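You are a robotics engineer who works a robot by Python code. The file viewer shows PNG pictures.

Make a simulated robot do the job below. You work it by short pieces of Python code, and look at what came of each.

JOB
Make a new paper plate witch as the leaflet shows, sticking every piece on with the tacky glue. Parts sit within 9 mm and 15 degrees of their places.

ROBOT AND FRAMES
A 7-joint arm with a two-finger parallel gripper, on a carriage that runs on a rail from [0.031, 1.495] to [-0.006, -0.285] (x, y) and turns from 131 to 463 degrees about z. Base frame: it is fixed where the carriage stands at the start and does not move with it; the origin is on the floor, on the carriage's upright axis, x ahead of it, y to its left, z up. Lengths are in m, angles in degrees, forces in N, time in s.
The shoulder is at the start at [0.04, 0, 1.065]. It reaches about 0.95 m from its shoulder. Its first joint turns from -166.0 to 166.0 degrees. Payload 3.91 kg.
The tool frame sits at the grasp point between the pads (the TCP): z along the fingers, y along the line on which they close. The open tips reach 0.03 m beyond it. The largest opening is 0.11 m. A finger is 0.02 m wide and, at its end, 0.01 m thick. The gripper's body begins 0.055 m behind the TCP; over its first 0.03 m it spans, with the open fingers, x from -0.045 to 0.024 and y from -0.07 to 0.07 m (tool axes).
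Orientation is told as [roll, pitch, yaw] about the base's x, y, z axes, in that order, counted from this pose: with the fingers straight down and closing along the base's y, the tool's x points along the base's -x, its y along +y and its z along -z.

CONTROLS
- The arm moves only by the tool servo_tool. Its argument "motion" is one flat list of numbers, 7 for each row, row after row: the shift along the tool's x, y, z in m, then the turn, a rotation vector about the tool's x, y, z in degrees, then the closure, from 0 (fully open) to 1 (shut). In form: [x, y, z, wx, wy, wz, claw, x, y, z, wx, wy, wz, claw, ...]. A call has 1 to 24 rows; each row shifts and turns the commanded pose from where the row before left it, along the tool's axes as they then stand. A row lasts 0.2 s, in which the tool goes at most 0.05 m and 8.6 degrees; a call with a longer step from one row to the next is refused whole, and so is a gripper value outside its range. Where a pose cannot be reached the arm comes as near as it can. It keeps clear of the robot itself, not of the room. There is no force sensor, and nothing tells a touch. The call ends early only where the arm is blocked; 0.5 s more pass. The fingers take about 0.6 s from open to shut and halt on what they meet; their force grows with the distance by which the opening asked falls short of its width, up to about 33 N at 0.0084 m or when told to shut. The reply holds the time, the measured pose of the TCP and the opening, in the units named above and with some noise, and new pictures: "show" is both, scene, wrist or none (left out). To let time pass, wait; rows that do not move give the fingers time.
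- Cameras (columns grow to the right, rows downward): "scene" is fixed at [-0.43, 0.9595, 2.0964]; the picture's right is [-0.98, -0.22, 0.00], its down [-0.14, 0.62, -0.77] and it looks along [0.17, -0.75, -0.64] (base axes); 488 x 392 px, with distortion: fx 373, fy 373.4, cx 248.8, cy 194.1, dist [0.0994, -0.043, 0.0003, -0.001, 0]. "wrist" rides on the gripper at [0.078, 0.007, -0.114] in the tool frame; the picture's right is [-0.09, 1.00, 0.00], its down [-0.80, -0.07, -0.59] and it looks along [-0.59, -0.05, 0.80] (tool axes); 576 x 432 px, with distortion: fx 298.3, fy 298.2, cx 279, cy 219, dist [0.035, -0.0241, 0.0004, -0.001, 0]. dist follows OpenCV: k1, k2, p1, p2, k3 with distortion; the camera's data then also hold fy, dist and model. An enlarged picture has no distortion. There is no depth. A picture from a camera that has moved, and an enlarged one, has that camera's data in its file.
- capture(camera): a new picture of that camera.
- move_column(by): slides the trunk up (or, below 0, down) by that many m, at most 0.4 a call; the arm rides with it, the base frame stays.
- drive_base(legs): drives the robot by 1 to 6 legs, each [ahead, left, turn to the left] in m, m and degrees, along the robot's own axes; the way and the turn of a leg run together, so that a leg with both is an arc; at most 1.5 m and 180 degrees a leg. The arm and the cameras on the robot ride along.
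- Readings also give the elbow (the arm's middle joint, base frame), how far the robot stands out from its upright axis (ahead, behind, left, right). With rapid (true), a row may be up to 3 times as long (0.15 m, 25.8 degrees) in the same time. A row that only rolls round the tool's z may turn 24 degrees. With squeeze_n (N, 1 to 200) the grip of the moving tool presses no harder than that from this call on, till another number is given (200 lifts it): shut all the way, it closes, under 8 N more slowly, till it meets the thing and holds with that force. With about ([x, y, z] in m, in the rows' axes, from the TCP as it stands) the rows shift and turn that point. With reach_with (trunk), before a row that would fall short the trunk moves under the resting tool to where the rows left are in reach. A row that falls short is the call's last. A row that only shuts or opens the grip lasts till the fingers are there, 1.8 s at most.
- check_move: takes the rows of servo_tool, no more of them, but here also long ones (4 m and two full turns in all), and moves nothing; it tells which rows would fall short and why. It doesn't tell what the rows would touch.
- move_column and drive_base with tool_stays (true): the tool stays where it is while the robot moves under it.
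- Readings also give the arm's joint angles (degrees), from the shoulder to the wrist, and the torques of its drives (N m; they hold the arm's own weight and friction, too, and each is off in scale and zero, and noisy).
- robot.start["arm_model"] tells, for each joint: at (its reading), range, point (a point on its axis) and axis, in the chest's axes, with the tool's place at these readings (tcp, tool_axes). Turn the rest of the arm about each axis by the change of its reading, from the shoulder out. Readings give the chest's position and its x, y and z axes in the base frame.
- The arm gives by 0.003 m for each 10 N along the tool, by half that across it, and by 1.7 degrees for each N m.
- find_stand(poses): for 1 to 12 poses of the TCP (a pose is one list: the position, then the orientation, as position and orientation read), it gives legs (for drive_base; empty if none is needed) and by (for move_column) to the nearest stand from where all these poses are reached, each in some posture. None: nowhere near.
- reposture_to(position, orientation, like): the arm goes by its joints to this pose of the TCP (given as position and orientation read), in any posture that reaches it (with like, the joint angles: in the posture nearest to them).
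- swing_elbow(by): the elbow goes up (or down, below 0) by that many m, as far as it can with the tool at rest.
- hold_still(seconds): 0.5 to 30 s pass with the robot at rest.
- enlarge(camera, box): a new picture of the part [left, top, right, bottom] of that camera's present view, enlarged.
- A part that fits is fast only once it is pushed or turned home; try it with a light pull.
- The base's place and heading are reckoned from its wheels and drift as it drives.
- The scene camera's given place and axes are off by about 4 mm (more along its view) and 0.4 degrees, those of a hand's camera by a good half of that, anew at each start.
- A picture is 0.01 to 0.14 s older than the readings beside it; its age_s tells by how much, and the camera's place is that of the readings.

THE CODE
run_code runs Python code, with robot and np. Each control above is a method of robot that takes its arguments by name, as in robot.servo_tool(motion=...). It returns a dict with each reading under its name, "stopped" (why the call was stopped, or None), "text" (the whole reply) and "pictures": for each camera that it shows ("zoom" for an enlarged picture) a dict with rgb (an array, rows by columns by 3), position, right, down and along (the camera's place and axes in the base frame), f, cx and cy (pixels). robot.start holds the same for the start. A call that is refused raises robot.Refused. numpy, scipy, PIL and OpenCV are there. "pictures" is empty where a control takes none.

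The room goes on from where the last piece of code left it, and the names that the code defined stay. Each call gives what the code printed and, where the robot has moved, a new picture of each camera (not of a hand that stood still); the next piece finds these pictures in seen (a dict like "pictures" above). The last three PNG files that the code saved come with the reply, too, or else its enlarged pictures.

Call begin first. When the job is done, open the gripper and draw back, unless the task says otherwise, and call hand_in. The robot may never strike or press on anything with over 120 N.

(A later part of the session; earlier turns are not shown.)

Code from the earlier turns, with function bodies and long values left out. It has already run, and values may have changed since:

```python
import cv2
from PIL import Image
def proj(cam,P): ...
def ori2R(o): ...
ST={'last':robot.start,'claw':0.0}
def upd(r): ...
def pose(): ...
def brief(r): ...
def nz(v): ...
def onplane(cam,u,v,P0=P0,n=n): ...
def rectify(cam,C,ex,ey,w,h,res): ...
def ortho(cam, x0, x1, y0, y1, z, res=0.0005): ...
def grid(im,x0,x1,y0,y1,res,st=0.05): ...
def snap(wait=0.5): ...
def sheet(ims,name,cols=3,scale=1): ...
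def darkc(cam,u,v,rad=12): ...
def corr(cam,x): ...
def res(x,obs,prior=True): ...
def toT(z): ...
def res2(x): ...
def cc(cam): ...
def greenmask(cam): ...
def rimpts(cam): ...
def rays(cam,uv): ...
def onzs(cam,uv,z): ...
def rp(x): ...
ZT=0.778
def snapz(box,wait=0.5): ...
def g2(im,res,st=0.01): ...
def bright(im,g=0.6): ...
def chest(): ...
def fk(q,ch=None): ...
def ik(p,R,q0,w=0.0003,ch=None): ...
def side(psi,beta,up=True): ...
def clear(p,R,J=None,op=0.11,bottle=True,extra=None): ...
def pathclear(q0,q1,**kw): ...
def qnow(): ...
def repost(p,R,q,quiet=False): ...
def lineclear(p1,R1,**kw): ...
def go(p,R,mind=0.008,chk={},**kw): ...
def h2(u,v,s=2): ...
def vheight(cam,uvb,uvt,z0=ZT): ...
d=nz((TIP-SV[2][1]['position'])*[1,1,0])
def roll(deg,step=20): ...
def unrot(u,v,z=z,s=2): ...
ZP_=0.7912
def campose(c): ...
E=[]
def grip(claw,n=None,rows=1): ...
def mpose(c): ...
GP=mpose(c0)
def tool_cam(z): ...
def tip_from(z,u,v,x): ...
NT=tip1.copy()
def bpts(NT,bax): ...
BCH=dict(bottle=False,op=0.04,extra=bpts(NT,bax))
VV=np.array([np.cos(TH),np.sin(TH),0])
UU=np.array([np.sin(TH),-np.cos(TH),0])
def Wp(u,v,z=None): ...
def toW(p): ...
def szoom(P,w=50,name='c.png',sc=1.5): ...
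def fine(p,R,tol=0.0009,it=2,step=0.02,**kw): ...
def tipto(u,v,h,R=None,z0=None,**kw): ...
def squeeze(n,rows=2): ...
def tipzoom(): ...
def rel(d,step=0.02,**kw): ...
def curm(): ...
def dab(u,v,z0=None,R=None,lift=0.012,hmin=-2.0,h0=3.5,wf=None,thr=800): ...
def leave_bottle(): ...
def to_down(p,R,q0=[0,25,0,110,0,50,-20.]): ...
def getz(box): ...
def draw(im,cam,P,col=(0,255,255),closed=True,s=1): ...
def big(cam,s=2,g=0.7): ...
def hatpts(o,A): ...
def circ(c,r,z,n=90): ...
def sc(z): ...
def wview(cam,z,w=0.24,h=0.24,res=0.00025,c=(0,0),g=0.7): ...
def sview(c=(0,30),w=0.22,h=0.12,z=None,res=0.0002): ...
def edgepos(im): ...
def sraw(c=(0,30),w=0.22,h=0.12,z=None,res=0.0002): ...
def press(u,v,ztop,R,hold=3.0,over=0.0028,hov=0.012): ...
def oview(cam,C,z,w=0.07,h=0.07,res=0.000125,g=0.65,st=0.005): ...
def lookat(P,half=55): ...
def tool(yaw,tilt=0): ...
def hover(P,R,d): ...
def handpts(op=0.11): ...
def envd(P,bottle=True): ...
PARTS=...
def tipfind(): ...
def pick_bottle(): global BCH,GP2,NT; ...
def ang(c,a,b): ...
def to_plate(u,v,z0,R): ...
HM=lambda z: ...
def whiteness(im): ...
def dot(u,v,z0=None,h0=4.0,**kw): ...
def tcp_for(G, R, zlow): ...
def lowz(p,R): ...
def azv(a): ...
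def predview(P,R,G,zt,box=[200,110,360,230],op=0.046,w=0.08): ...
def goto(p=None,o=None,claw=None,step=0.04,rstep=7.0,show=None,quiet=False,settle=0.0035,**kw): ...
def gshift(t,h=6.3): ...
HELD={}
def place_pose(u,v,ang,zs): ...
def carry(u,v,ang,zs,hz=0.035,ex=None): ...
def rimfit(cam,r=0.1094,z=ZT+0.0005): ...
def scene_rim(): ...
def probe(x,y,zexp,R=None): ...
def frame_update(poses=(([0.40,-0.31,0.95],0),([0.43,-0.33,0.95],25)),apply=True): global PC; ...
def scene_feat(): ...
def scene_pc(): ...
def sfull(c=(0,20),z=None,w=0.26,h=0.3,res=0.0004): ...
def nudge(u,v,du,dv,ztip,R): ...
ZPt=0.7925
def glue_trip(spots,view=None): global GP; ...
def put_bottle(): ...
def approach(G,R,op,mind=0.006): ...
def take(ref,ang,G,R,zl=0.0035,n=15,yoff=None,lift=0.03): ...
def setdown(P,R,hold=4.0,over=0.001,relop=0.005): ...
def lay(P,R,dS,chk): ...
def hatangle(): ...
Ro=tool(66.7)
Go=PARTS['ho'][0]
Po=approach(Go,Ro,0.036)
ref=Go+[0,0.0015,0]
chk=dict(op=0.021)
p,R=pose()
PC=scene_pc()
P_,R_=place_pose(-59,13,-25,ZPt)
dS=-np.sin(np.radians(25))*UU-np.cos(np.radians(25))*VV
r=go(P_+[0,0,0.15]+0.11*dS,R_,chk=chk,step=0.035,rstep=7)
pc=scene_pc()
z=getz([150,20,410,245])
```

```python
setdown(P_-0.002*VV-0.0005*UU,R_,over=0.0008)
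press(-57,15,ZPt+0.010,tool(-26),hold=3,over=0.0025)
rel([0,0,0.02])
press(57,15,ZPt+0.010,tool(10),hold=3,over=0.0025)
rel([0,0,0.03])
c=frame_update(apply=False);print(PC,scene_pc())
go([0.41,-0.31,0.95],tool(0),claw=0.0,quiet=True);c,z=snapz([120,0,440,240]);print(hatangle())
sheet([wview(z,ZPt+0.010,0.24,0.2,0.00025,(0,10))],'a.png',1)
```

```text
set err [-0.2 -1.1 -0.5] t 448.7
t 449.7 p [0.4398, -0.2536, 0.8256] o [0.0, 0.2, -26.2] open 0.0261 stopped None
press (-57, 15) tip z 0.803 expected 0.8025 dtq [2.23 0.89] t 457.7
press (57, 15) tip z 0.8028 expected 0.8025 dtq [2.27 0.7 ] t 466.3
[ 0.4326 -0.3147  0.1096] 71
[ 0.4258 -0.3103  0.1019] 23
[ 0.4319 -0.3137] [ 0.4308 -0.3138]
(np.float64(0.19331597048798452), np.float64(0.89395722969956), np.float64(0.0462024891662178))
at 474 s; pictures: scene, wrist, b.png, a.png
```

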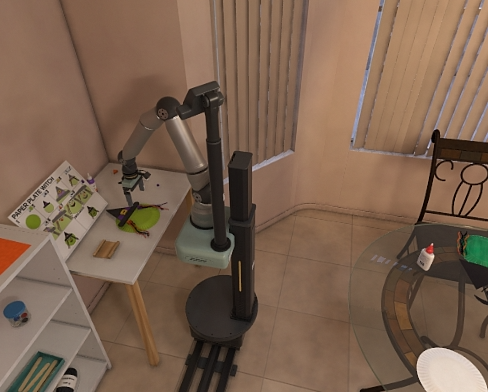

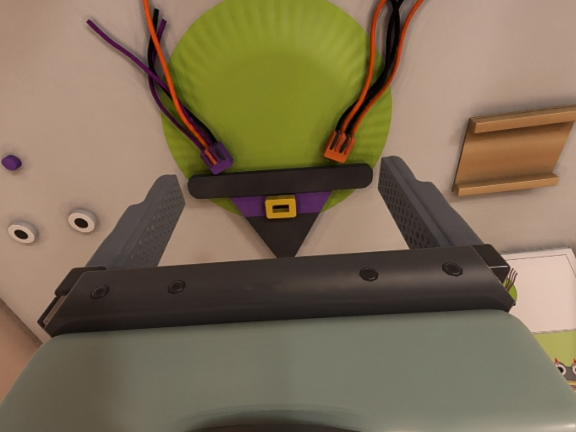

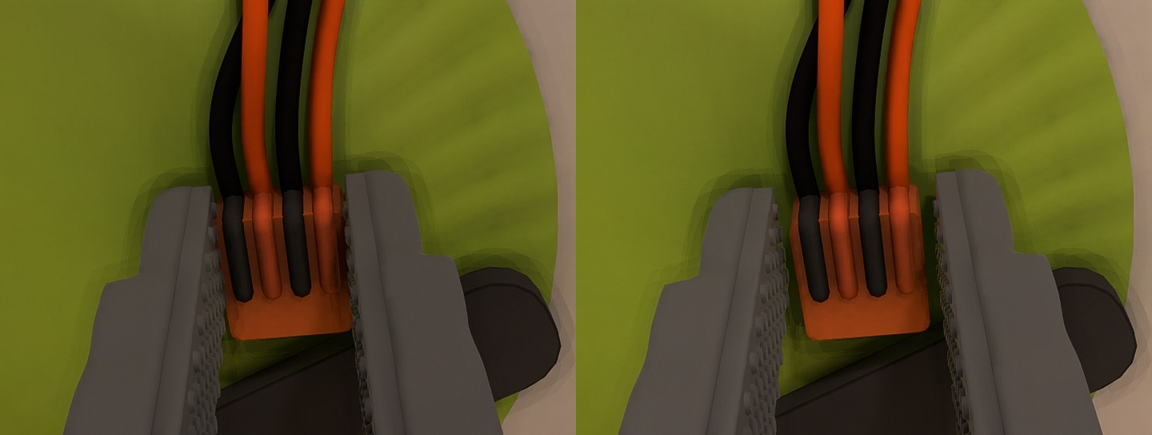

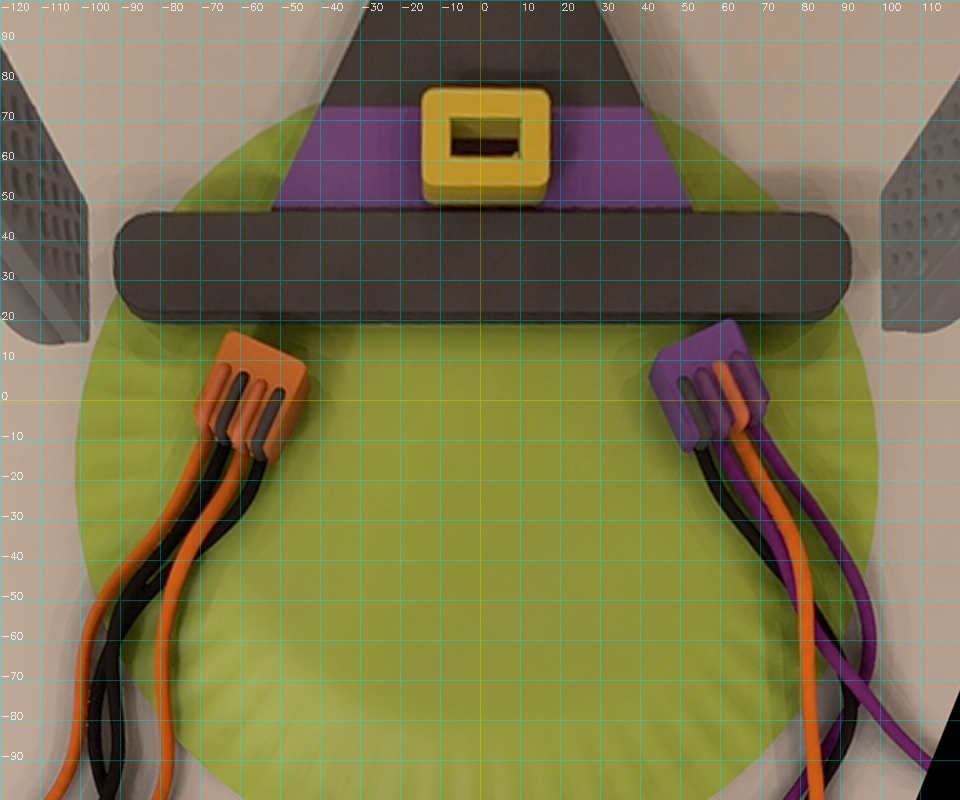

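```python
def greenmask(cam):
    im=np.asarray(cam['rgb']).astype(float);R_,G_,B_=im[...,0],im[...,1],im[...,2]
    return (((G_-B_)/(G_+1)>0.5)&(G_>0.85*R_)&(G_>50)).astype(np.uint8)
def rimpts(cam):
    m=greenmask(cam);cs,_=cv2.findContours(m,cv2.RETR_EXTERNAL,cv2.CHAIN_APPROX_NONE);p=np.vstack([c[:,0] for c in cs if len(c)>25])
    H,W=m.shape;im=np.asarray(cam['rgb']).astype(float);out=[];ctr=proj(cam,np.r_[PC,ZT])[0]
    for u,v in p[::2]:
        if u<4 or v<4 or u>W-5 or v>H-5: continue
        d=nz(np.array([u,v])-ctr);q=(np.array([u,v])+3*d).round().astype(int);c=im[q[1],q[0]]
        if c[0]>100 and c[0]>c[2]*1.15 and c[2]>0.55*c[0] and c[1]>c[2]: out.append((u+0.5*d[0],v+0.5*d[1]))
    return np.array(out)
print(scene_rim(),scene_pc(),PC,rimfit(c,z=ZT+0.001))
def rect(c,ang,a,b):
    e1=np.array([np.cos(np.radians(ang)),np.sin(np.radians(ang))]);e2=np.array([-e1[1],e1[0]]);return np.array([c+i*a*e1+j*b*e2 for i,j in[(-1,-1),(1,-1),(1,1),(-1,1)]])
def disc(c,r): a=np.linspace(0,2*np.pi,40,endpoint=False);return np.array(c)+r*np.stack([np.cos(a),np.sin(a)],1)
def dens(P,n=10): return np.vstack([P[i]+(P[(i+1)%len(P)]-P[i])*np.linspace(0,1,n)[:,None] for i in range(len(P))])
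def pdist(A,B):
    return min(min(-cv2.pointPolygonTest(B.astype(np.float32),(float(x),float(y)),True) for x,y in dens(A)),min(-cv2.pointPolygonTest(A.astype(np.float32),(float(x),float(y)),True) for x,y in B))
def fingers(c,phi,w,s):
    e1=np.array([np.cos(np.radians(phi)),np.sin(np.radians(phi))]);e2=np.array([-e1[1],e1[0]])
    return [rect(np.array(c)+s*e2+k*(w/2+5)*e1,phi,5,10) for k in(-1,1)]
OB=dict(brim=rect(np.array([1,46.5]),0,95,13),ho=rect(np.array([-58.3,12.6]),-24,10.7,12),hp=rect(np.array([58.3,14.5]),25,10.7,12))
def best(c,w,ob,phis=range(-90,90,5),ss=(-6,-4,-2,0,2,4,6)):
    o=[]
    for phi in phis:
        for s_ in ss: o.append((round(min(pdist(f,b) for f in fingers(c,phi,w,s_) for b in ob.values()),1),phi,s_))
    return sorted(o,reverse=True)[:6]
for c1,c2 in[((20,14),(-20.5,14)),((21,13),(-21,13)),((21,12),(-21,12))]:
    print(c1,best(c1,30.5,OB));print(c2,best(c2,30.5,dict(OB,e=disc(c1,13.5))))
```

```text
(array([ 0.4334, -0.3163,  0.1087]), 185) [ 0.4316 -0.3132] [ 0.4319 -0.3137] (array([ 0.4324, -0.3139,  0.109 ]), 161)
(20, 14) [(4.9, -25, -6), (3.5, -20, -6), (3.4, -25, -4), (3.4, -30, -6), (2.3, -15, -6), (2.1, -20, -4)]
(-20.5, 14) [(0.4, 15, -6), (0.1, 10, -6), (-0.1, 15, -4), (-0.5, 20, -2), (-0.7, 30, -2), (-0.7, 20, -4)]
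(21, 13) [(4.4, -25, -6), (4.4, -30, -6), (3.1, -20, -6), (2.9, -25, -4), (2.7, -30, -4), (2.7, -35, -6)]
(-21, 13) [(1.1, 15, -6), (0.8, 30, -2), (0.7, 20, -4), (0.7, 20, -6), (0.6, 25, -2), (0.2, 35, -4)]
(21, 12) [(5.4, -30, -6), (4.9, -25, -6), (3.7, -30, -4), (3.7, -35, -6), (3.5, -20, -6), (3.3, -25, -4)]
(-21, 12) [(1.5, 15, -6), (0.8, 45, -6), (0.8, 30, -2), (0.7, 40, -4), (0.7, 20, -4), (0.7, 20, -6)]
at 474 s; pictures: 855_zoom.png, 856_zoom.png
```

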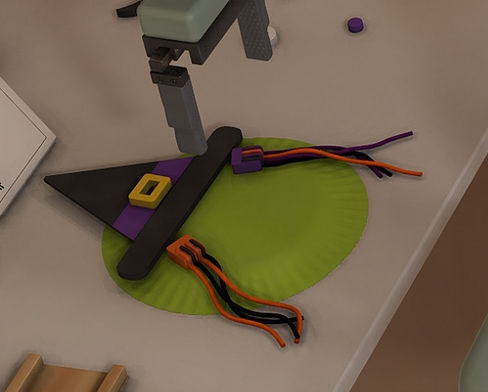

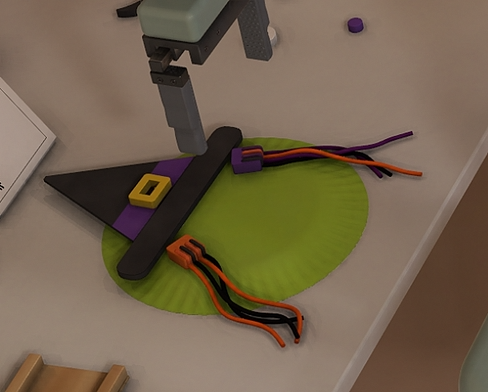

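```python
from matplotlib.path import Path as _P
```

```text
Traceback (most recent call last):
  File "code79", line 2, in <module>
    from matplotlib.path import Path as _P
ModuleNotFoundError: No module named 'matplotlib'
at 474 s; pictures: none, as the robot has not moved
```

```python
def sd_poly(P,B):
    d=np.full(len(P),1e9);ins=np.ones(len(P),bool)
    for i in range(len(B)):
        a,b=B[i],B[(i+1)%len(B)];e=b-a;t=np.clip((P-a)@e/(e@e),0,1);d=np.minimum(d,np.linalg.norm(P-a-t[:,None]*e,axis=1));ins&=(e[0]*(P-a)[:,1]-e[1]*(P-a)[:,0])>=0
    return np.where(ins,-d,d)
def fclear(c,phi,tilt,s,w,ob,zl=2.5):
    # tilt>0: tip edge rises toward +e2 ; s = place of tip-edge centre along e2
    e1=np.array([np.cos(np.radians(phi)),np.sin(np.radians(phi)),0]);e2=np.array([-e1[1],e1[0],0]);t=np.radians(tilt);ez=np.array([0,0,1.])
    a=np.cos(t)*e2+np.sin(t)*ez;b=-np.sin(t)*e2+np.cos(t)*ez;o=np.r_[c,zl+10*abs(np.sin(t))]+s*e2
    g=np.array([[i,j,k] for i in np.linspace(-10,10,11) for j in(0,5,10) for k in(0,2,4,6,9,12)])
    P=np.vstack([o+g[:,:1]*a+sg*(w/2+g[:,1:2])*e1+g[:,2:]*b for sg in(-1,1)]);out={}
    for n,(B,h) in ob.items():
        d=sd_poly(P[:,:2],B);dz=P[:,2]-h;out[n]=round(float(np.where((d>0)&(dz>0),np.hypot(d,dz),np.maximum(d,dz)).min()),1)
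    return out
OB3=dict(brim=(OB['brim'],5.5),ho=(OB['ho'],11),hp=(OB['hp'],11))
def best3(c,w,ob):
    o=[]
    for tilt in(0,-20,-30,20,30):
        sl=[-6,-3,0,3,6] if tilt==0 else [np.sign(tilt)*(10*np.cos(np.radians(tilt))-k) for k in(1.5,3)]
        oo=[(min(fclear(c,phi,tilt,s_,w,ob).values()),phi,tilt,round(float(s_),1)) for phi in range(-60,61,5) for s_ in sl];o.append(max(oo))
    return o
for c1,c2 in[((20.5,13.5),(-20.5,13.5))]:
    print(best3(c1,31,OB3));print(best3(c2,31,dict(OB3,e=(disc(c1,13.6),8))))
```

```text
[(4.5, -25, 0, -6.0), (4.8, -30, -20, -7.9), (3.7, -30, -30, -7.2), (0.6, 30, 20, 7.9), (1.4, 35, 30, 7.2)]
[(0.6, 15, 0, -6.0), (0.7, 40, -20, -6.4), (2.2, 35, -30, -7.2), (0.4, -35, 20, 6.4), (1.7, -35, 30, 5.7)]
at 474 s; pictures: none, as the robot has not moved
```

```python
PC=(scene_pc()+rimfit(c,z=ZT+0.001)[0][:2])/2;SR0=scene_rim()[0][:2]-PC;print(PC,SR0)
glue_trip([(21,13.5)])
```

```text
[ 0.432  -0.3135] [ 0.0014 -0.0027]
grasp err [-0.6296 -1.0061 -0.3411]
t 483.6 p [0.7488, -0.4618, 0.8338] o [1.5, 78.0, -163.0] open 0.0375 stopped None
tip px 187 67 0.95 [ 0.0727  0.0007 -0.004 ] 0.0378
t 489.4 p [0.4708, -0.3043, 0.9549] o [-0.2, -64.8, 50.1] open 0.0378 stopped None
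[16.4, 31.5, -15.4, 132.1, -86.0, -70.6, 19.5]
tip [15.1217 17.2635  3.9473]
(np.float64(15.5), np.float64(17.7)) [(np.float64(3.9), np.float64(3.9), 328), (np.float64(2.9), np.float64(3.2), 8860)] t 492.5
at 494 s; pictures: scene, wrist, b.png
```

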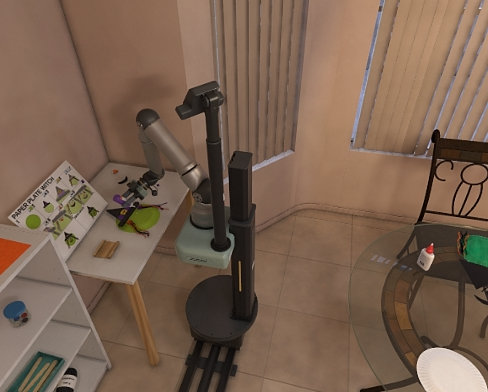

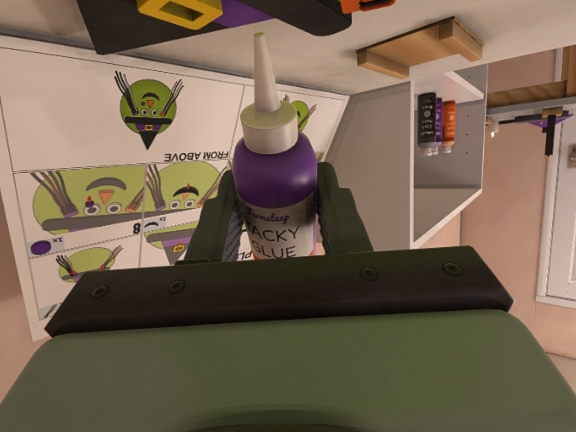

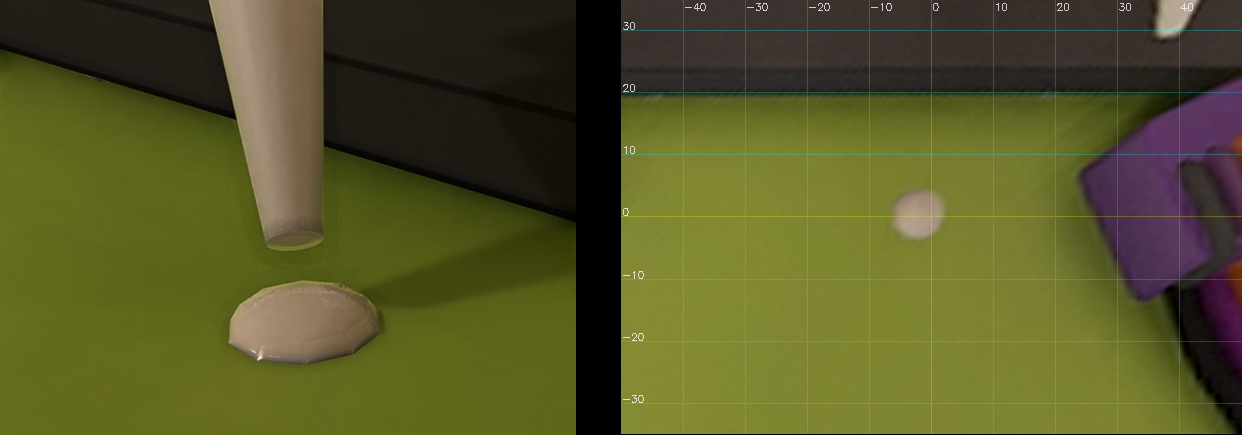

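```python
def whiteness(im):
    r0=int(228+(NT[0]-0.0712)*1000*22);s=im[r0:430,200:420].astype(float);return int(((s[...,2]>0.6*s[...,1])&(s[...,1]>0.75*s[...,0])&(s[...,1]>85)).sum())
put_bottle();leave_bottle()
Re=tool(-26);E=PARTS['e2'][0];Ge=E-0.005*azv(-26)
to_down([0.52,-0.57,0.91],Re,[30,40,0,98,0,42,-5.])
Pe=approach(Ge,Re,0.042)
def findeye(z,zz,near):
    im=rectify(z,np.r_[near[:2],zz],np.array([0,-1.,0]),np.array([1.,0,0]),0.024,0.024,0.0001).astype(float).mean(2)
    m=im<(im.min()+np.percentile(im,90))/2;n,l,st,ce=cv2.connectedComponentsWithStats(m.astype(np.uint8));k=l[120,120];assert k>0
    return np.array([near[0]-(ce[k][1]-119.5)*1e-4,near[1]-(ce[k][0]-119.5)*1e-4,ZT]),2*np.sqrt(st[k,4]/np.pi)*0.1
z=getz([190,90,370,225]);E,d=findeye(z,0.7875,E);print(E,d,E-PARTS['e2'][0])
assert np.linalg.norm(E-PARTS['e2'][0])<0.004
take(E,-1,E-0.005*azv(-26),Re,zl=0.003,n=12,yoff=0)
PC=scene_pc()
P_,R_=carry(21,13.5,0,ZPt,hz=0.04)
z=getz([150,60,410,255]);sheet([HELD['z0'],HELD['z1'],z,wview(z,ZPt+0.015,0.07,0.054,0.000125,(21,13.5))],'a.png',2)
```

```text
t 497.1 p [0.4712, -0.3037, 0.9509] o [0.0, 65.0, -129.9] open 0.0378 stopped None
[14.0, 32.6, -18.3, 132.0, -85.4, -72.6, -161.0]
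put [0.1 1.5 0.8]
t 502.1 p [0.7487, -0.4594, 0.8325] o [1.8, 78.6, -163.7] open 0.0677 stopped None
tip px after release 188 29 0.97
Traceback (most recent call last):
  File "code82", line 4, in <module>
    put_bottle();leave_bottle()
    ~~~~~~~~~~^^
  File "code69", line 12, in put_bottle
    if m<0.6 or abs(u-180)>40 or abs(v-94)>45: raise Exception('bottle?')
                                               ^^^^^^^^^^^^^^^^^^^^^^^^^^
Exception: bottle?
at 502 s; pictures: scene, wrist, 896_zoom.png
```

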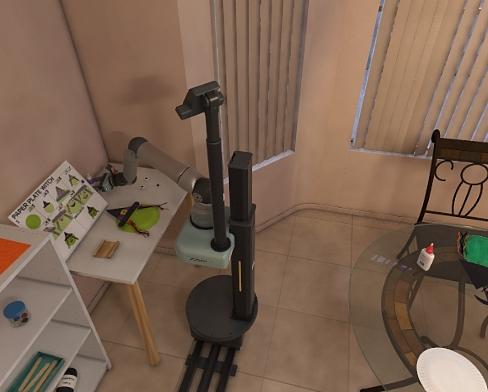

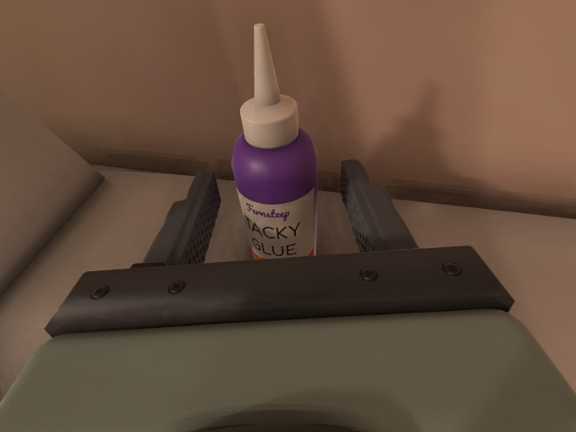

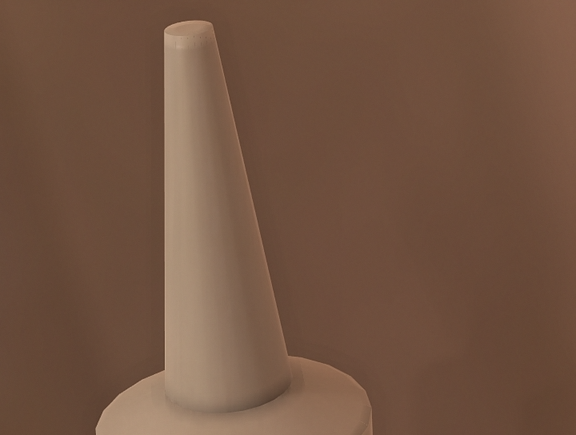

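```python
def put_bottle():
    p,R=pose();G=GP[0]-[0,0,0.5*(NT[0]-0.0712)]
    go([p[0],p[1],0.95],R,chk=BCH,quiet=True,step=0.045)
    roll(-180,22)
    go([0.66,-0.485,0.91],side(15,14),chk=BCH,quiet=True,step=0.045,rstep=8)
    go(G+[0,0,0.012],GP[1],chk=BCH,quiet=True,step=0.03,mind=0.005)
    p,R=fine(G+[0,0,0.003],GP[1],it=1)
    goto(G,GP[1],quiet=True)
    print('put',((curm()[0]-G)*1000).round(1))
    grip(0.38);z,u,v,m=tipfind();print('tip px after release',u,v,round(m,2))
    if m<0.6 or abs(u-180)>45: raise Exception('bottle?')
leave_bottle()
Re=tool(-26);E=PARTS['e2'][0];Ge=E-0.005*azv(-26)
to_down([0.52,-0.57,0.91],Re,[30,40,0,98,0,42,-5.])
Pe=approach(Ge,Re,0.042)
def findeye(z,zz,near):
    im=rectify(z,np.r_[near[:2],zz],np.array([0,-1.,0]),np.array([1.,0,0]),0.024,0.024,0.0001).astype(float).mean(2)
    m=im<(im.min()+np.percentile(im,90))/2;n,l,st,ce=cv2.connectedComponentsWithStats(m.astype(np.uint8));k=l[120,120];assert k>0
    return np.array([near[0]-(ce[k][1]-119.5)*1e-4,near[1]-(ce[k][0]-119.5)*1e-4,ZT]),2*np.sqrt(st[k,4]/np.pi)*0.1
z=getz([190,90,370,225]);E,d=findeye(z,0.7875,E);print(E,d,E-PARTS['e2'][0])
assert np.linalg.norm(E-PARTS['e2'][0])<0.004
take(E,-1,E-0.005*azv(-26),Re,zl=0.003,n=12,yoff=0)
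PC=scene_pc()
P_,R_=carry(21,13.5,0,ZPt,hz=0.04)
z=getz([150,60,410,255]);sheet([HELD['z0'],HELD['z1'],z,wview(z,ZPt+0.015,0.07,0.054,0.000125,(21,13.5))],'a.png',2)
```

```text
t 507.5 p [0.5209, -0.5706, 0.9106] o [-0.1, 0.0, -26.2] open 0.0677 stopped None
[31.3, 41.8, -1.6, 89.5, 1.2, 48.8, -7.2]
{'table': 0.004, 'wallY': 0.04, 'wallX': 0.254, 'leaf': 0.165, 'shelf': 0.633, 'bottle': 0.195}
[ 0.5257 -0.6253  0.778 ] 14.5766325063577 [-0.0003  0.0011  0.    ]
take err [ 0.3  0.2 -0.8]
t 513.4 p [0.5212, -0.6233, 0.8109] o [0.1, 0.0, -26.1] open 0.0268 stopped None
off [-0.0048  0.      0.0323] open 0.0268
hover err [-0.4 -0.4  6.8] t 518.7 [8.4, 34.4, -2.2, 124.1, 3.2, 21.4, 12.8]
at 519 s; pictures: scene, wrist, a.png
```

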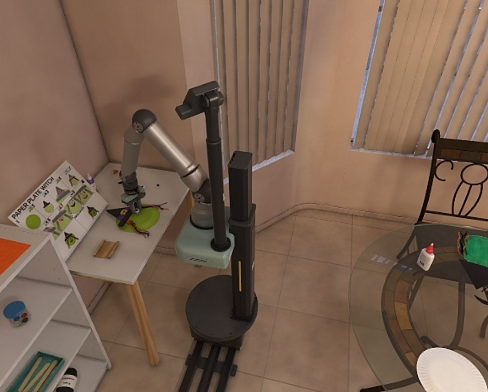

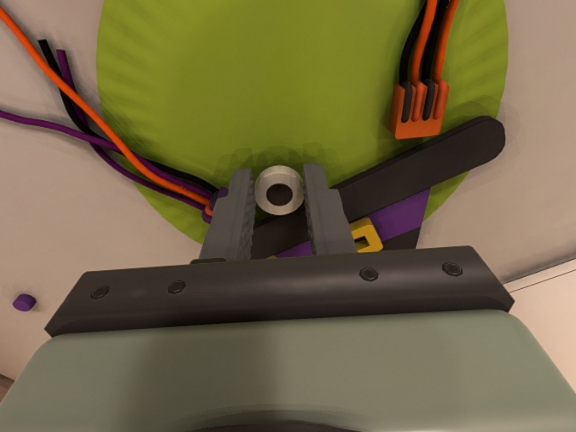

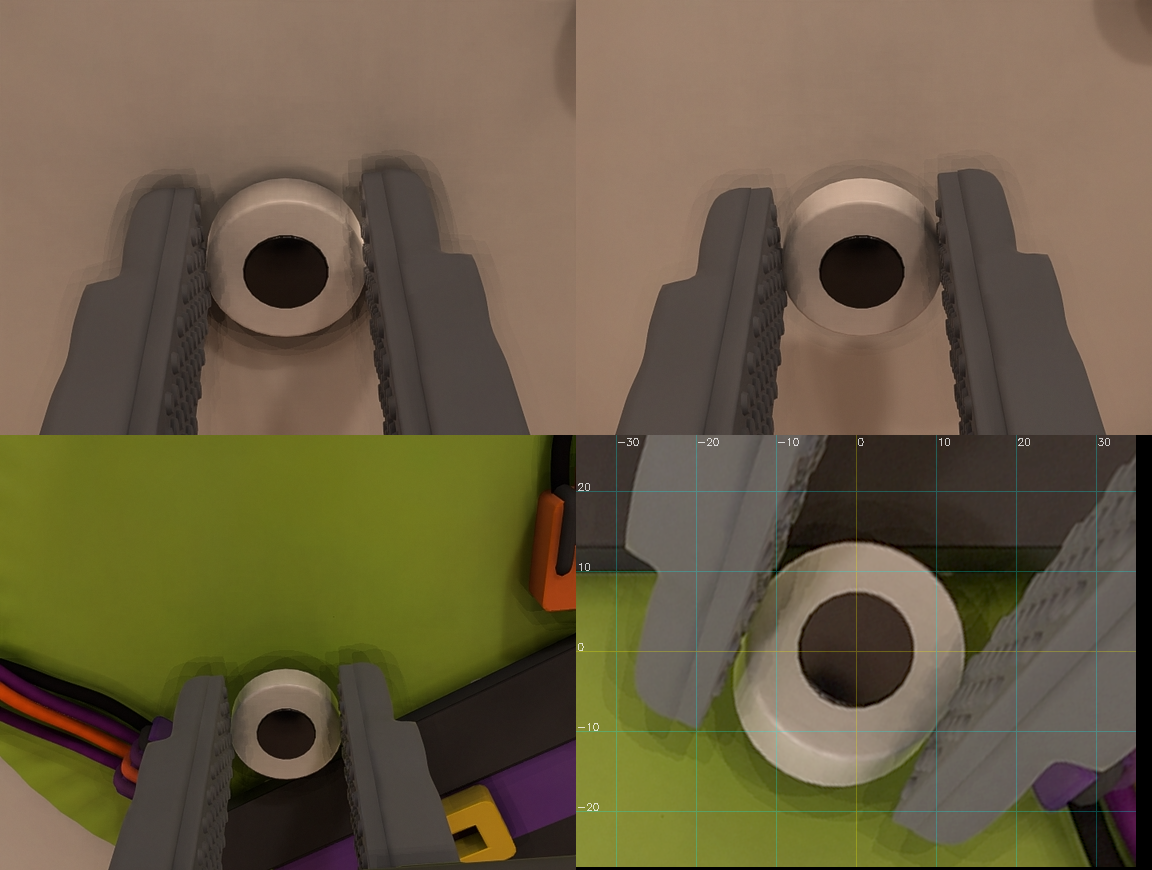

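```python
setdown(P_,R_,over=0.0005,relop=0.0042)
press(21,12.5,ZPt+0.008,tool(-1),hold=3,over=0.0022)
rel([0,0,0.03])
go([0.41,-0.31,0.92],tool(0),claw=0.0,quiet=True);pc=scene_pc();print('shift',(pc-PC)*1000);PC=pc
c,z=snapz([120,0,440,240]);print(hatangle(),rimfit(c,z=ZT+0.001),PC)
sheet([wview(z,ZPt+0.009,0.18,0.12,0.00018,(0,10))],'a.png',1)
```

```text
set err [ 0.9 -0.2 -1. ] t 524.6
t 525.1 p [0.4421, -0.3332, 0.8233] o [-0.3, 0.1, -26.1] open 0.0305 stopped None
press (21, 12.5) tip z 0.7992 expected 0.8005 dtq [0.77 0.65] t 532.6
shift [-0.555  -0.1333]
(np.float64(-0.8415406514485563), np.float64(0.38427507744334616), np.float64(0.963009935142198)) (array([ 0.4305, -0.315 ,  0.1091]), 151) [ 0.4315 -0.3137]
at 535 s; pictures: scene, wrist, b.png, a.png
```

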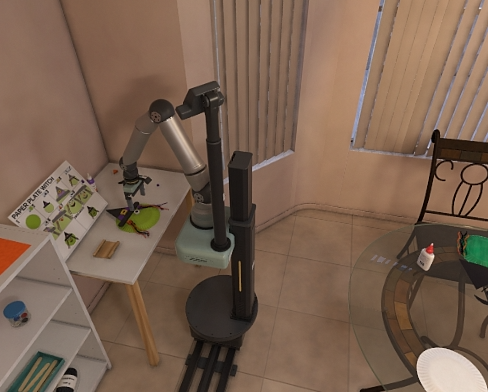

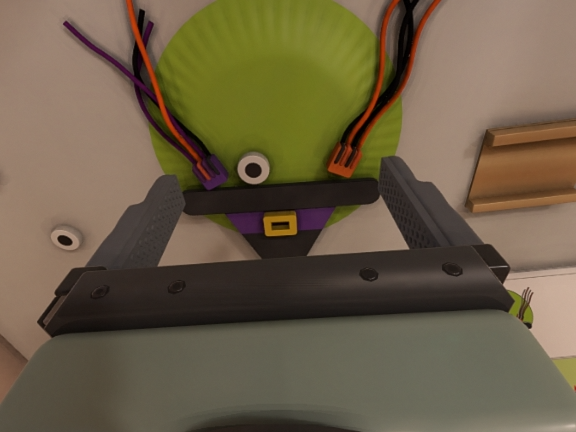

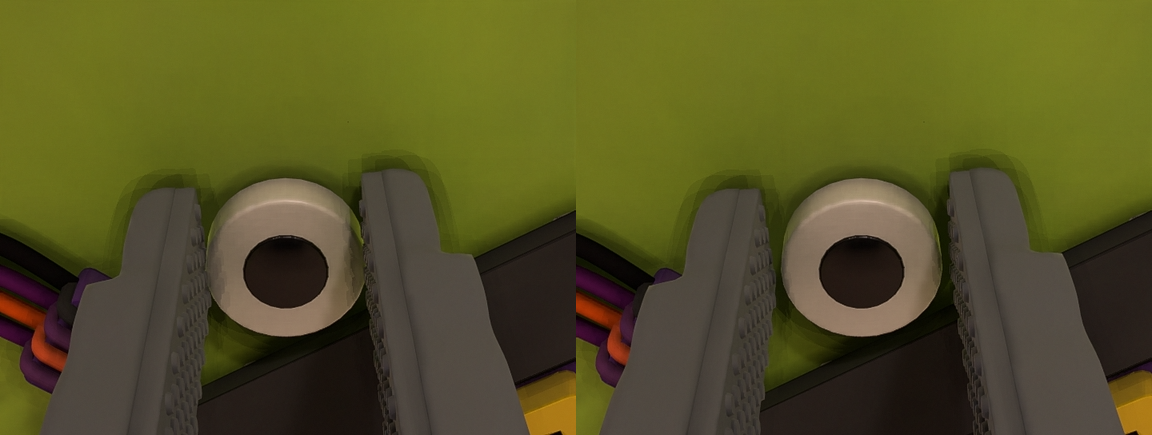

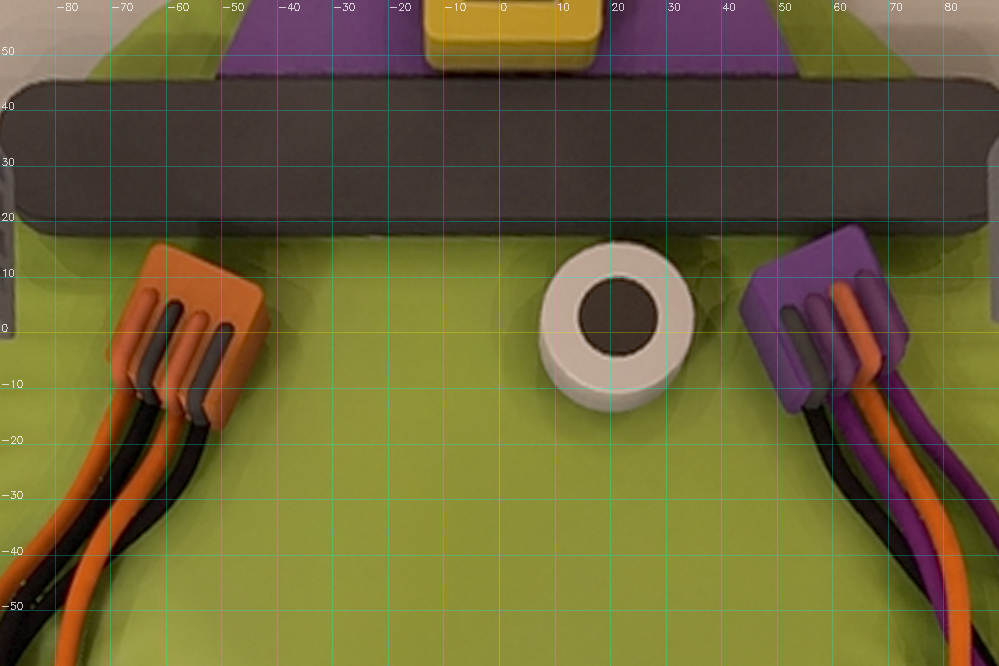

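```python
def press(u,v,ztop,R,hold=3.0,over=0.0015,hov=0.012):
    R=np.array(R) if np.ndim(R)==2 else ori2R(R)
    P=Wp(u,v,ztop+0.030);p,_=pose()
    if np.linalg.norm(p[:2]-P[:2])>0.015: goto(P+[0,0,0.025],R,claw=1.0,quiet=True,step=0.03,squeeze_n=20)
    goto(P+[0,0,hov],R,claw=1.0,quiet=True,step=0.02,squeeze_n=20)
    p,_=fine(P+[0,0,0.003],R,it=1);tq0=np.array(ST['last']['joint torques']);zc=P[2]-over
    rel([0,0,zc-p[2]],step=0.003,settle=0.01)
    for i in range(4):
        r=upd(robot.hold_still(seconds=0.5));p2=curm()[0];dq=(np.array(r['joint torques'])-tq0)[[1,3]]
        if p2[2]-zc>0.0014 and dq[0]>1.4: break
        rel([0,0,-0.0009],settle=0.01);zc-=0.0009
    r=upd(robot.hold_still(seconds=hold));p2=curm()[0]
    print('press',(u,v),'tip z',round(p2[2]-0.03,4),'expected',round(ztop,4),'behind',round((p2[2]-zc)*1000,1),'dtq',(np.array(r['joint torques'])-tq0)[[1,3]],'t',r['t'])
    rel([0,0,p2[2]-zc+0.002],step=0.003,settle=0.01);rel([0,0,hov+0.01],step=0.012)
press(20.5,13,ZPt+0.007,tool(-1),hold=2)
PC=(scene_pc()+np.array([0.4315,-0.314]))/2;print(PC)
glue_trip([(-19.5,13)])
```

```text
press (20.5, 13) tip z 0.8022 expected 0.7995 behind 4.2 dtq [4.32 1.37] t 541.7
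[ 0.4306 -0.3036]
grasp err [ 0.0335 -1.7888 -0.3801]
t 554.4 p [0.7489, -0.4619, 0.8345] o [-0.8, 77.8, -165.7] open 0.0377 stopped None
tip px 175 72 0.96 [ 0.0725 -0.0001 -0.004 ] 0.0376
t 560.5 p [0.47, -0.2522, 0.9538] o [0.2, -64.3, 49.6] open 0.0376 stopped None
[16.9, 29.0, -6.5, 136.5, -79.5, -64.0, 16.7]
tip [-25.672   17.2569   3.1835]
(np.float64(-25.0), np.float64(17.2)) [(np.float64(3.2), np.float64(3.2), 8459)] t 562.5
at 564 s; pictures: scene, wrist, b.png
```

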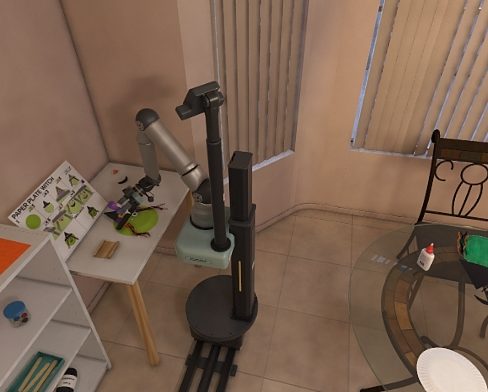

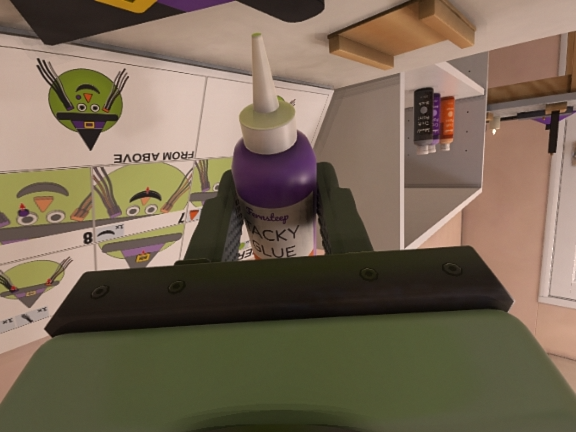

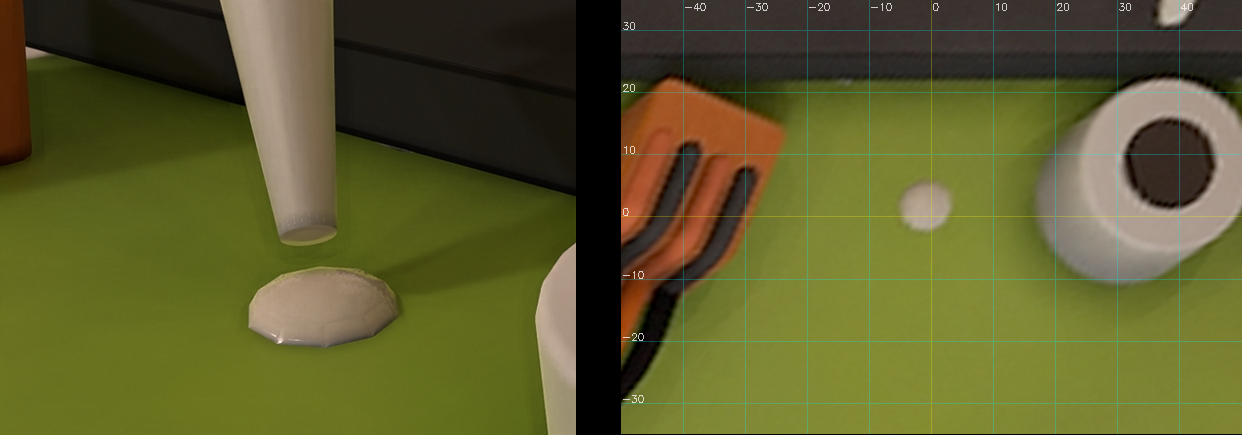

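```python
rel([0,0,0.03])
PC=np.array([0.43,-0.294])
for i in range(2): PC=scene_pc();print(PC,scene_rim())
Image.fromarray(sview((0,15),0.24,0.16,ZPt,0.0002)).save('a.png')
```

```text
[ 0.4321 -0.2931] (array([ 0.4335, -0.2958,  0.1087]), 184)
[ 0.4322 -0.2931] (array([ 0.4335, -0.2958,  0.1087]), 182)
at 565 s; pictures: scene, wrist, a.png
```

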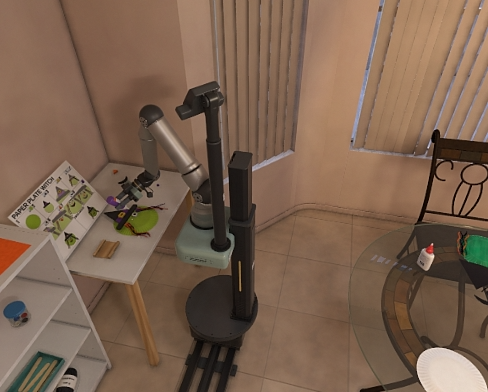

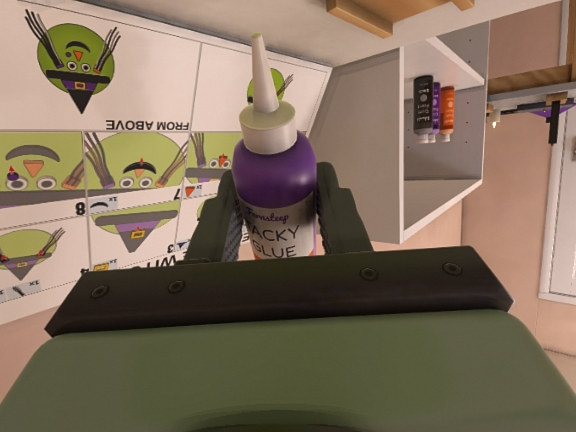

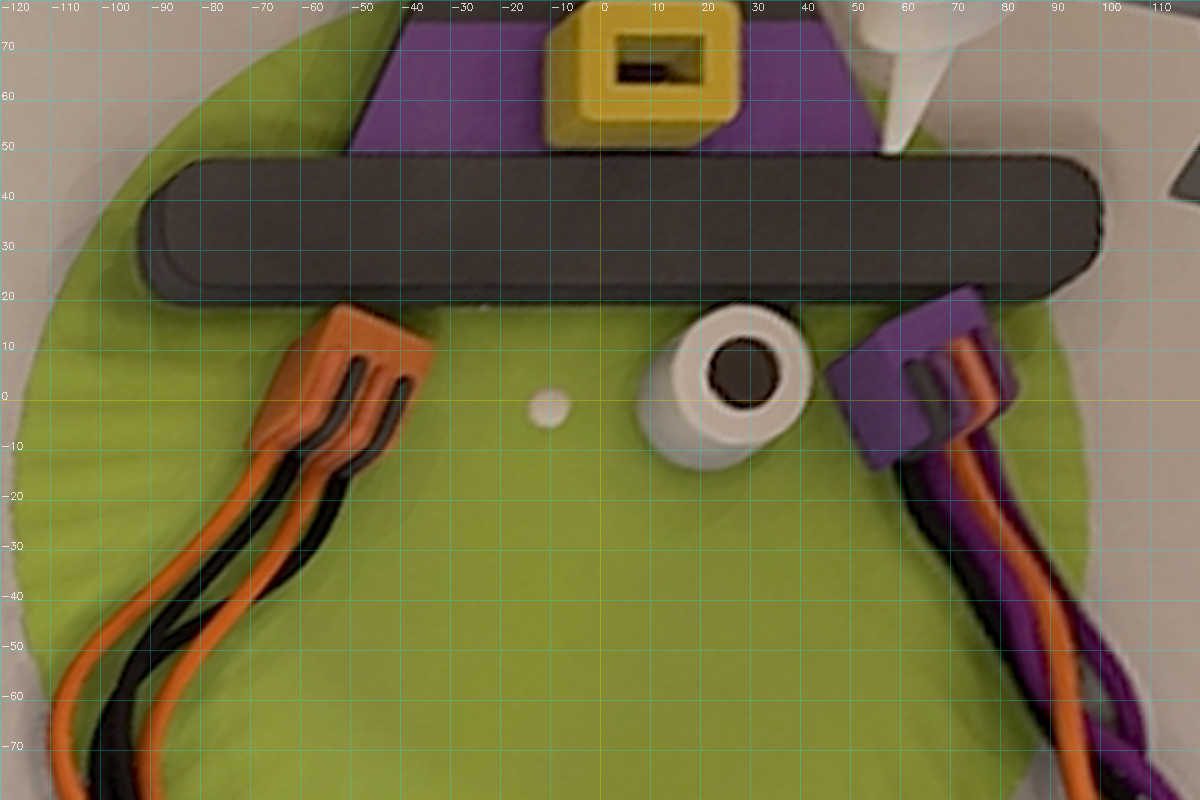

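```python
TH=np.radians(-0.75);VV=np.array([np.cos(TH),np.sin(TH),0]);UU=np.array([np.sin(TH),-np.cos(TH),0])
I=[dot(-22,12.5,lift=0.02,h0=4.5)]
rel([0,0,0.025])
sheet(I+[sview((-20,13),0.10,0.07,ZPt+0.0005,0.000161)],'b.png',2)
```

```text
tip [-27.7752  17.8588   4.5613]
(np.float64(-27.5), np.float64(16.7)) [(np.float64(4.6), np.float64(4.6), 248), (np.float64(3.6), np.float64(3.6), 8729)] t 567.6
at 569 s; pictures: scene, wrist, b.png
```

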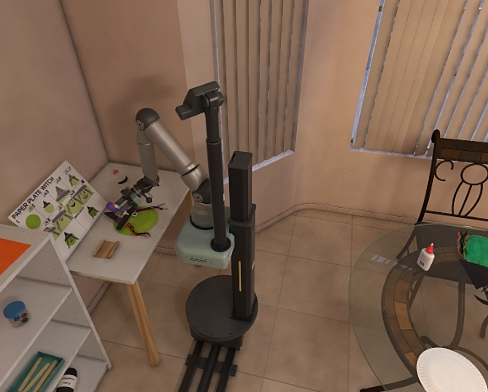

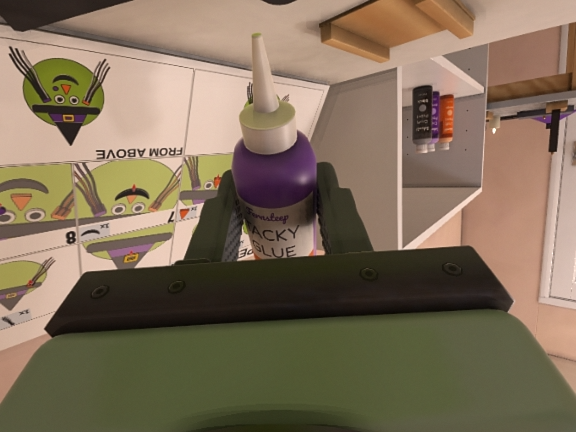

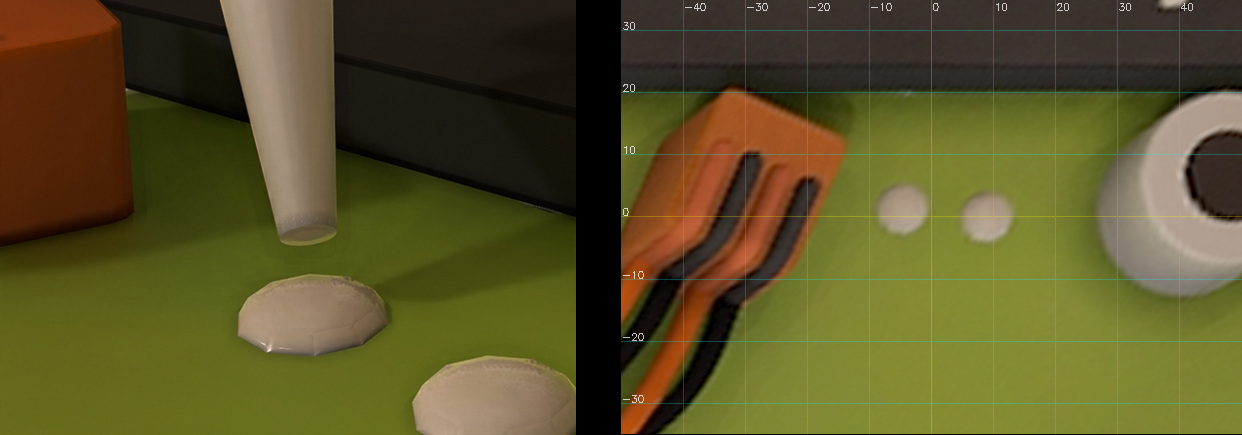

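```python
put_bottle();leave_bottle()
ya=34.3;Re=tool(ya,-30);E=PARTS['e1'][0];Ge=E-0.0072*azv(ya)
to_down([0.51,-0.53,0.91],Re,[25,50,0,70,10,90,-50.])
Pe=approach(Ge,Re,0.042)
z=getz([190,130,370,255]);E,d=findeye(z,0.7875,E);print(E,d,E-PARTS['e1'][0])
assert np.linalg.norm(E-PARTS['e1'][0])<0.005
take(E,np.degrees(TH),E-0.0072*azv(ya),Re,zl=0.0026,n=12,yoff=0)
pc=scene_pc();print(pc-PC);PC=pc
P_,R_=place_pose(-20.3,13.5,0,ZPt)
go(P_+[0,0,0.04],R_,chk=dict(op=0.027),quiet=True)
p,Rm=fine(P_+[0,0,0.013],R_,it=1,step=0.012);print((p-P_)*1000,ST['last']['joint angles'])
z=getz([150,60,410,255]);sheet([HELD['z0'],HELD['z1'],z,wview(z,ZPt+0.008,0.1,0.0755,0.000174,(-20.3,13.5))],'a.png',2)
```

```text
t 572.3 p [0.4714, -0.2375, 0.9505] o [-0.3, 65.3, -130.1] open 0.0376 stopped None
[7.0, 30.4, -15.2, 137.1, -76.0, -68.7, -163.6]
put [-2.  -0.5  0.1]
t 577.4 p [0.7487, -0.4614, 0.8341] o [1.3, 78.3, -164.0] open 0.0685 stopped None
tip px after release 188 51 0.95
t 582.9 p [0.5101, -0.5296, 0.9111] o [0.0, 30.1, 34.4] open 0.0685 stopped None
[12.5, 47.7, -12.4, 84.3, -17.2, 66.7, -47.5]
{'table': 0.004, 'wallY': 0.139, 'wallX': 0.172, 'leaf': 0.064, 'shelf': 0.522, 'bottle': 0.121}
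[ 0.5158 -0.5476  0.778 ] 14.61109422547623 [-0.001   0.0011  0.    ]
take err [ 0.2  0.5 -0.1]
t 589.1 p [0.5225, -0.5437, 0.8134] o [0.0, 30.0, 34.3] open 0.0265 stopped None
off [-0.0096  0.      0.0331] open 0.0265
[-0.0001  0.0001]
[-0.4128 -0.3332 14.4176] [-10.2, 44.6, -5.9, 105.8, -12.1, 56.9, -20.5]
at 594 s; pictures: scene, wrist, a.png
```

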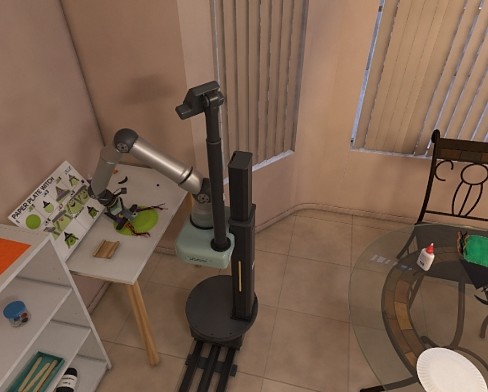

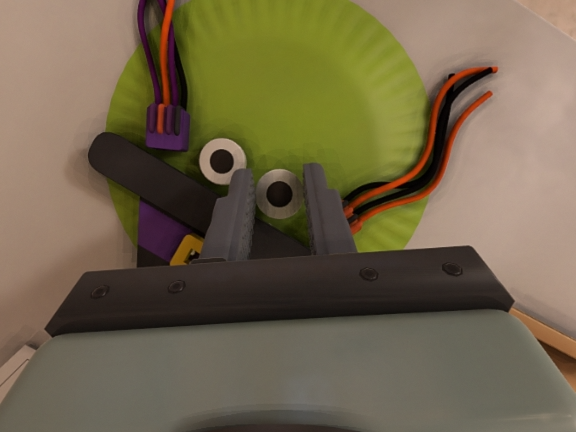

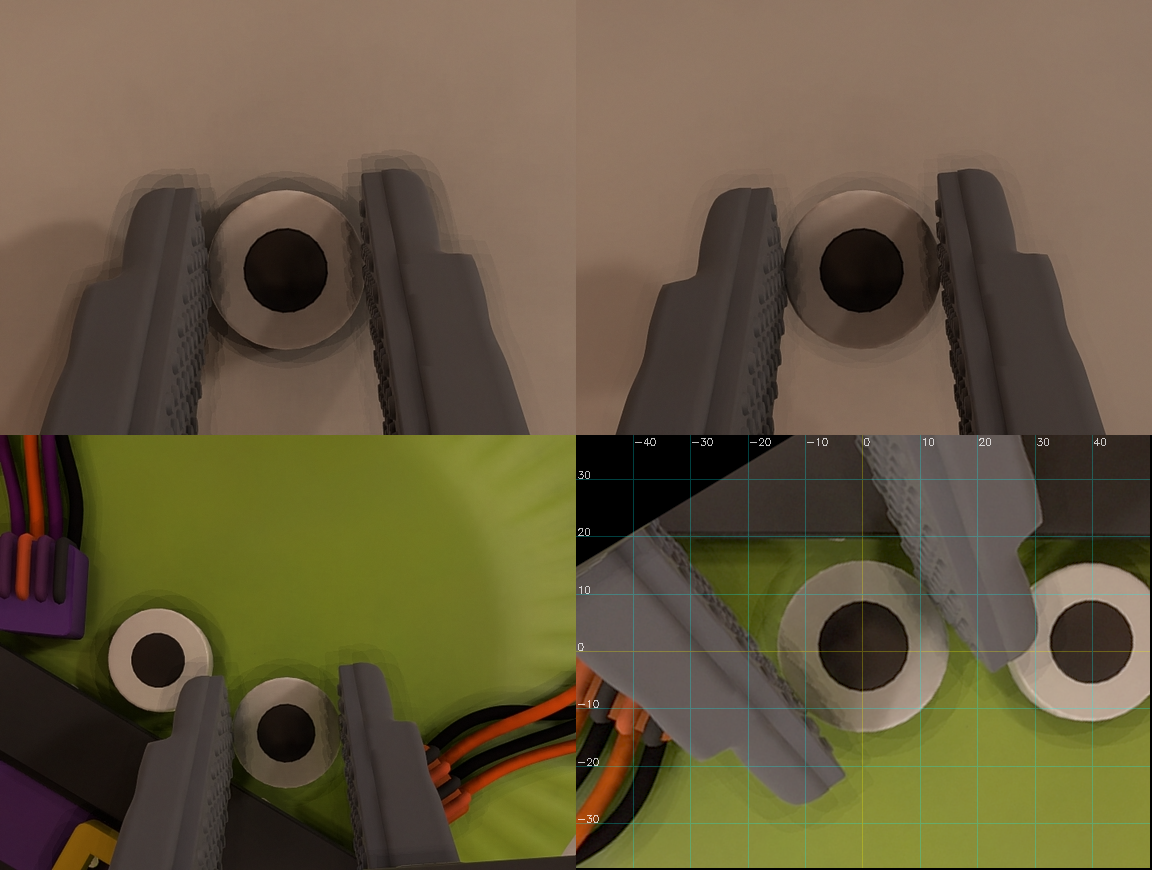

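```python
setdown(P_-0.0004*UU-0.0003*VV,R_,over=0.0004,relop=0.0037)
pc=scene_pc();print('shift',(pc-PC)*1000)
rel([0,0,0.02])
def shut():
    grip(1.0,20)
    for i in range(4):
        if ST['last']['opening']<0.003:break
        upd(robot.hold_still(seconds=0.5))
shut()
go(Wp(-20.3,13.5,ZPt+0.07),tool(-1),quiet=True,chk=dict(op=0.0))
_press=press
def press(*a,**k):
    assert ST['last']['opening']<0.003
    return _press(*a,**k)
press(-20.3,13.5,ZPt+0.007,tool(-1),hold=3)
pc=scene_pc();print('shift',(pc-PC)*1000);PC=pc
press(20.3,14,ZPt+0.007,tool(-1),hold=2)
rel([0,0,0.03])
go([0.41,-0.295,0.92],tool(0),claw=0.0,quiet=True);pc=scene_pc();print('shift',(pc-PC)*1000);PC=pc
c,z=snapz([120,0,440,240]);print(rimfit(c,z=ZT+0.001),PC)
sheet([wview(z,ZPt+0.008,0.18,0.12,0.00018,(0,10))],'a.png',1)
```

```text
set err [-0.7 -0.5  0.1] t 599.2
t 599.8 p [0.4521, -0.2687, 0.8244] o [-0.2, 29.9, 33.9] open 0.0305 stopped None
shift [0.0142 0.0047]
t 603.0 p [0.4503, -0.2686, 0.8693] o [-0.2, 29.8, 33.9] open 0.0001 stopped None
press (-20.3, 13.5) tip z 0.8003 expected 0.7995 behind 2.3 dtq [2.5  0.26] t 610.3
shift [0.2106 0.2186]
press (20.3, 14) tip z 0.7991 expected 0.7995 behind 2.9 dtq [2.02 0.81] t 618.4
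shift [ 0.063  -0.0348]
(array([ 0.4311, -0.2934,  0.1087]), 142) [ 0.4324 -0.2929]
at 623 s; pictures: scene, wrist, b.png, a.png
```

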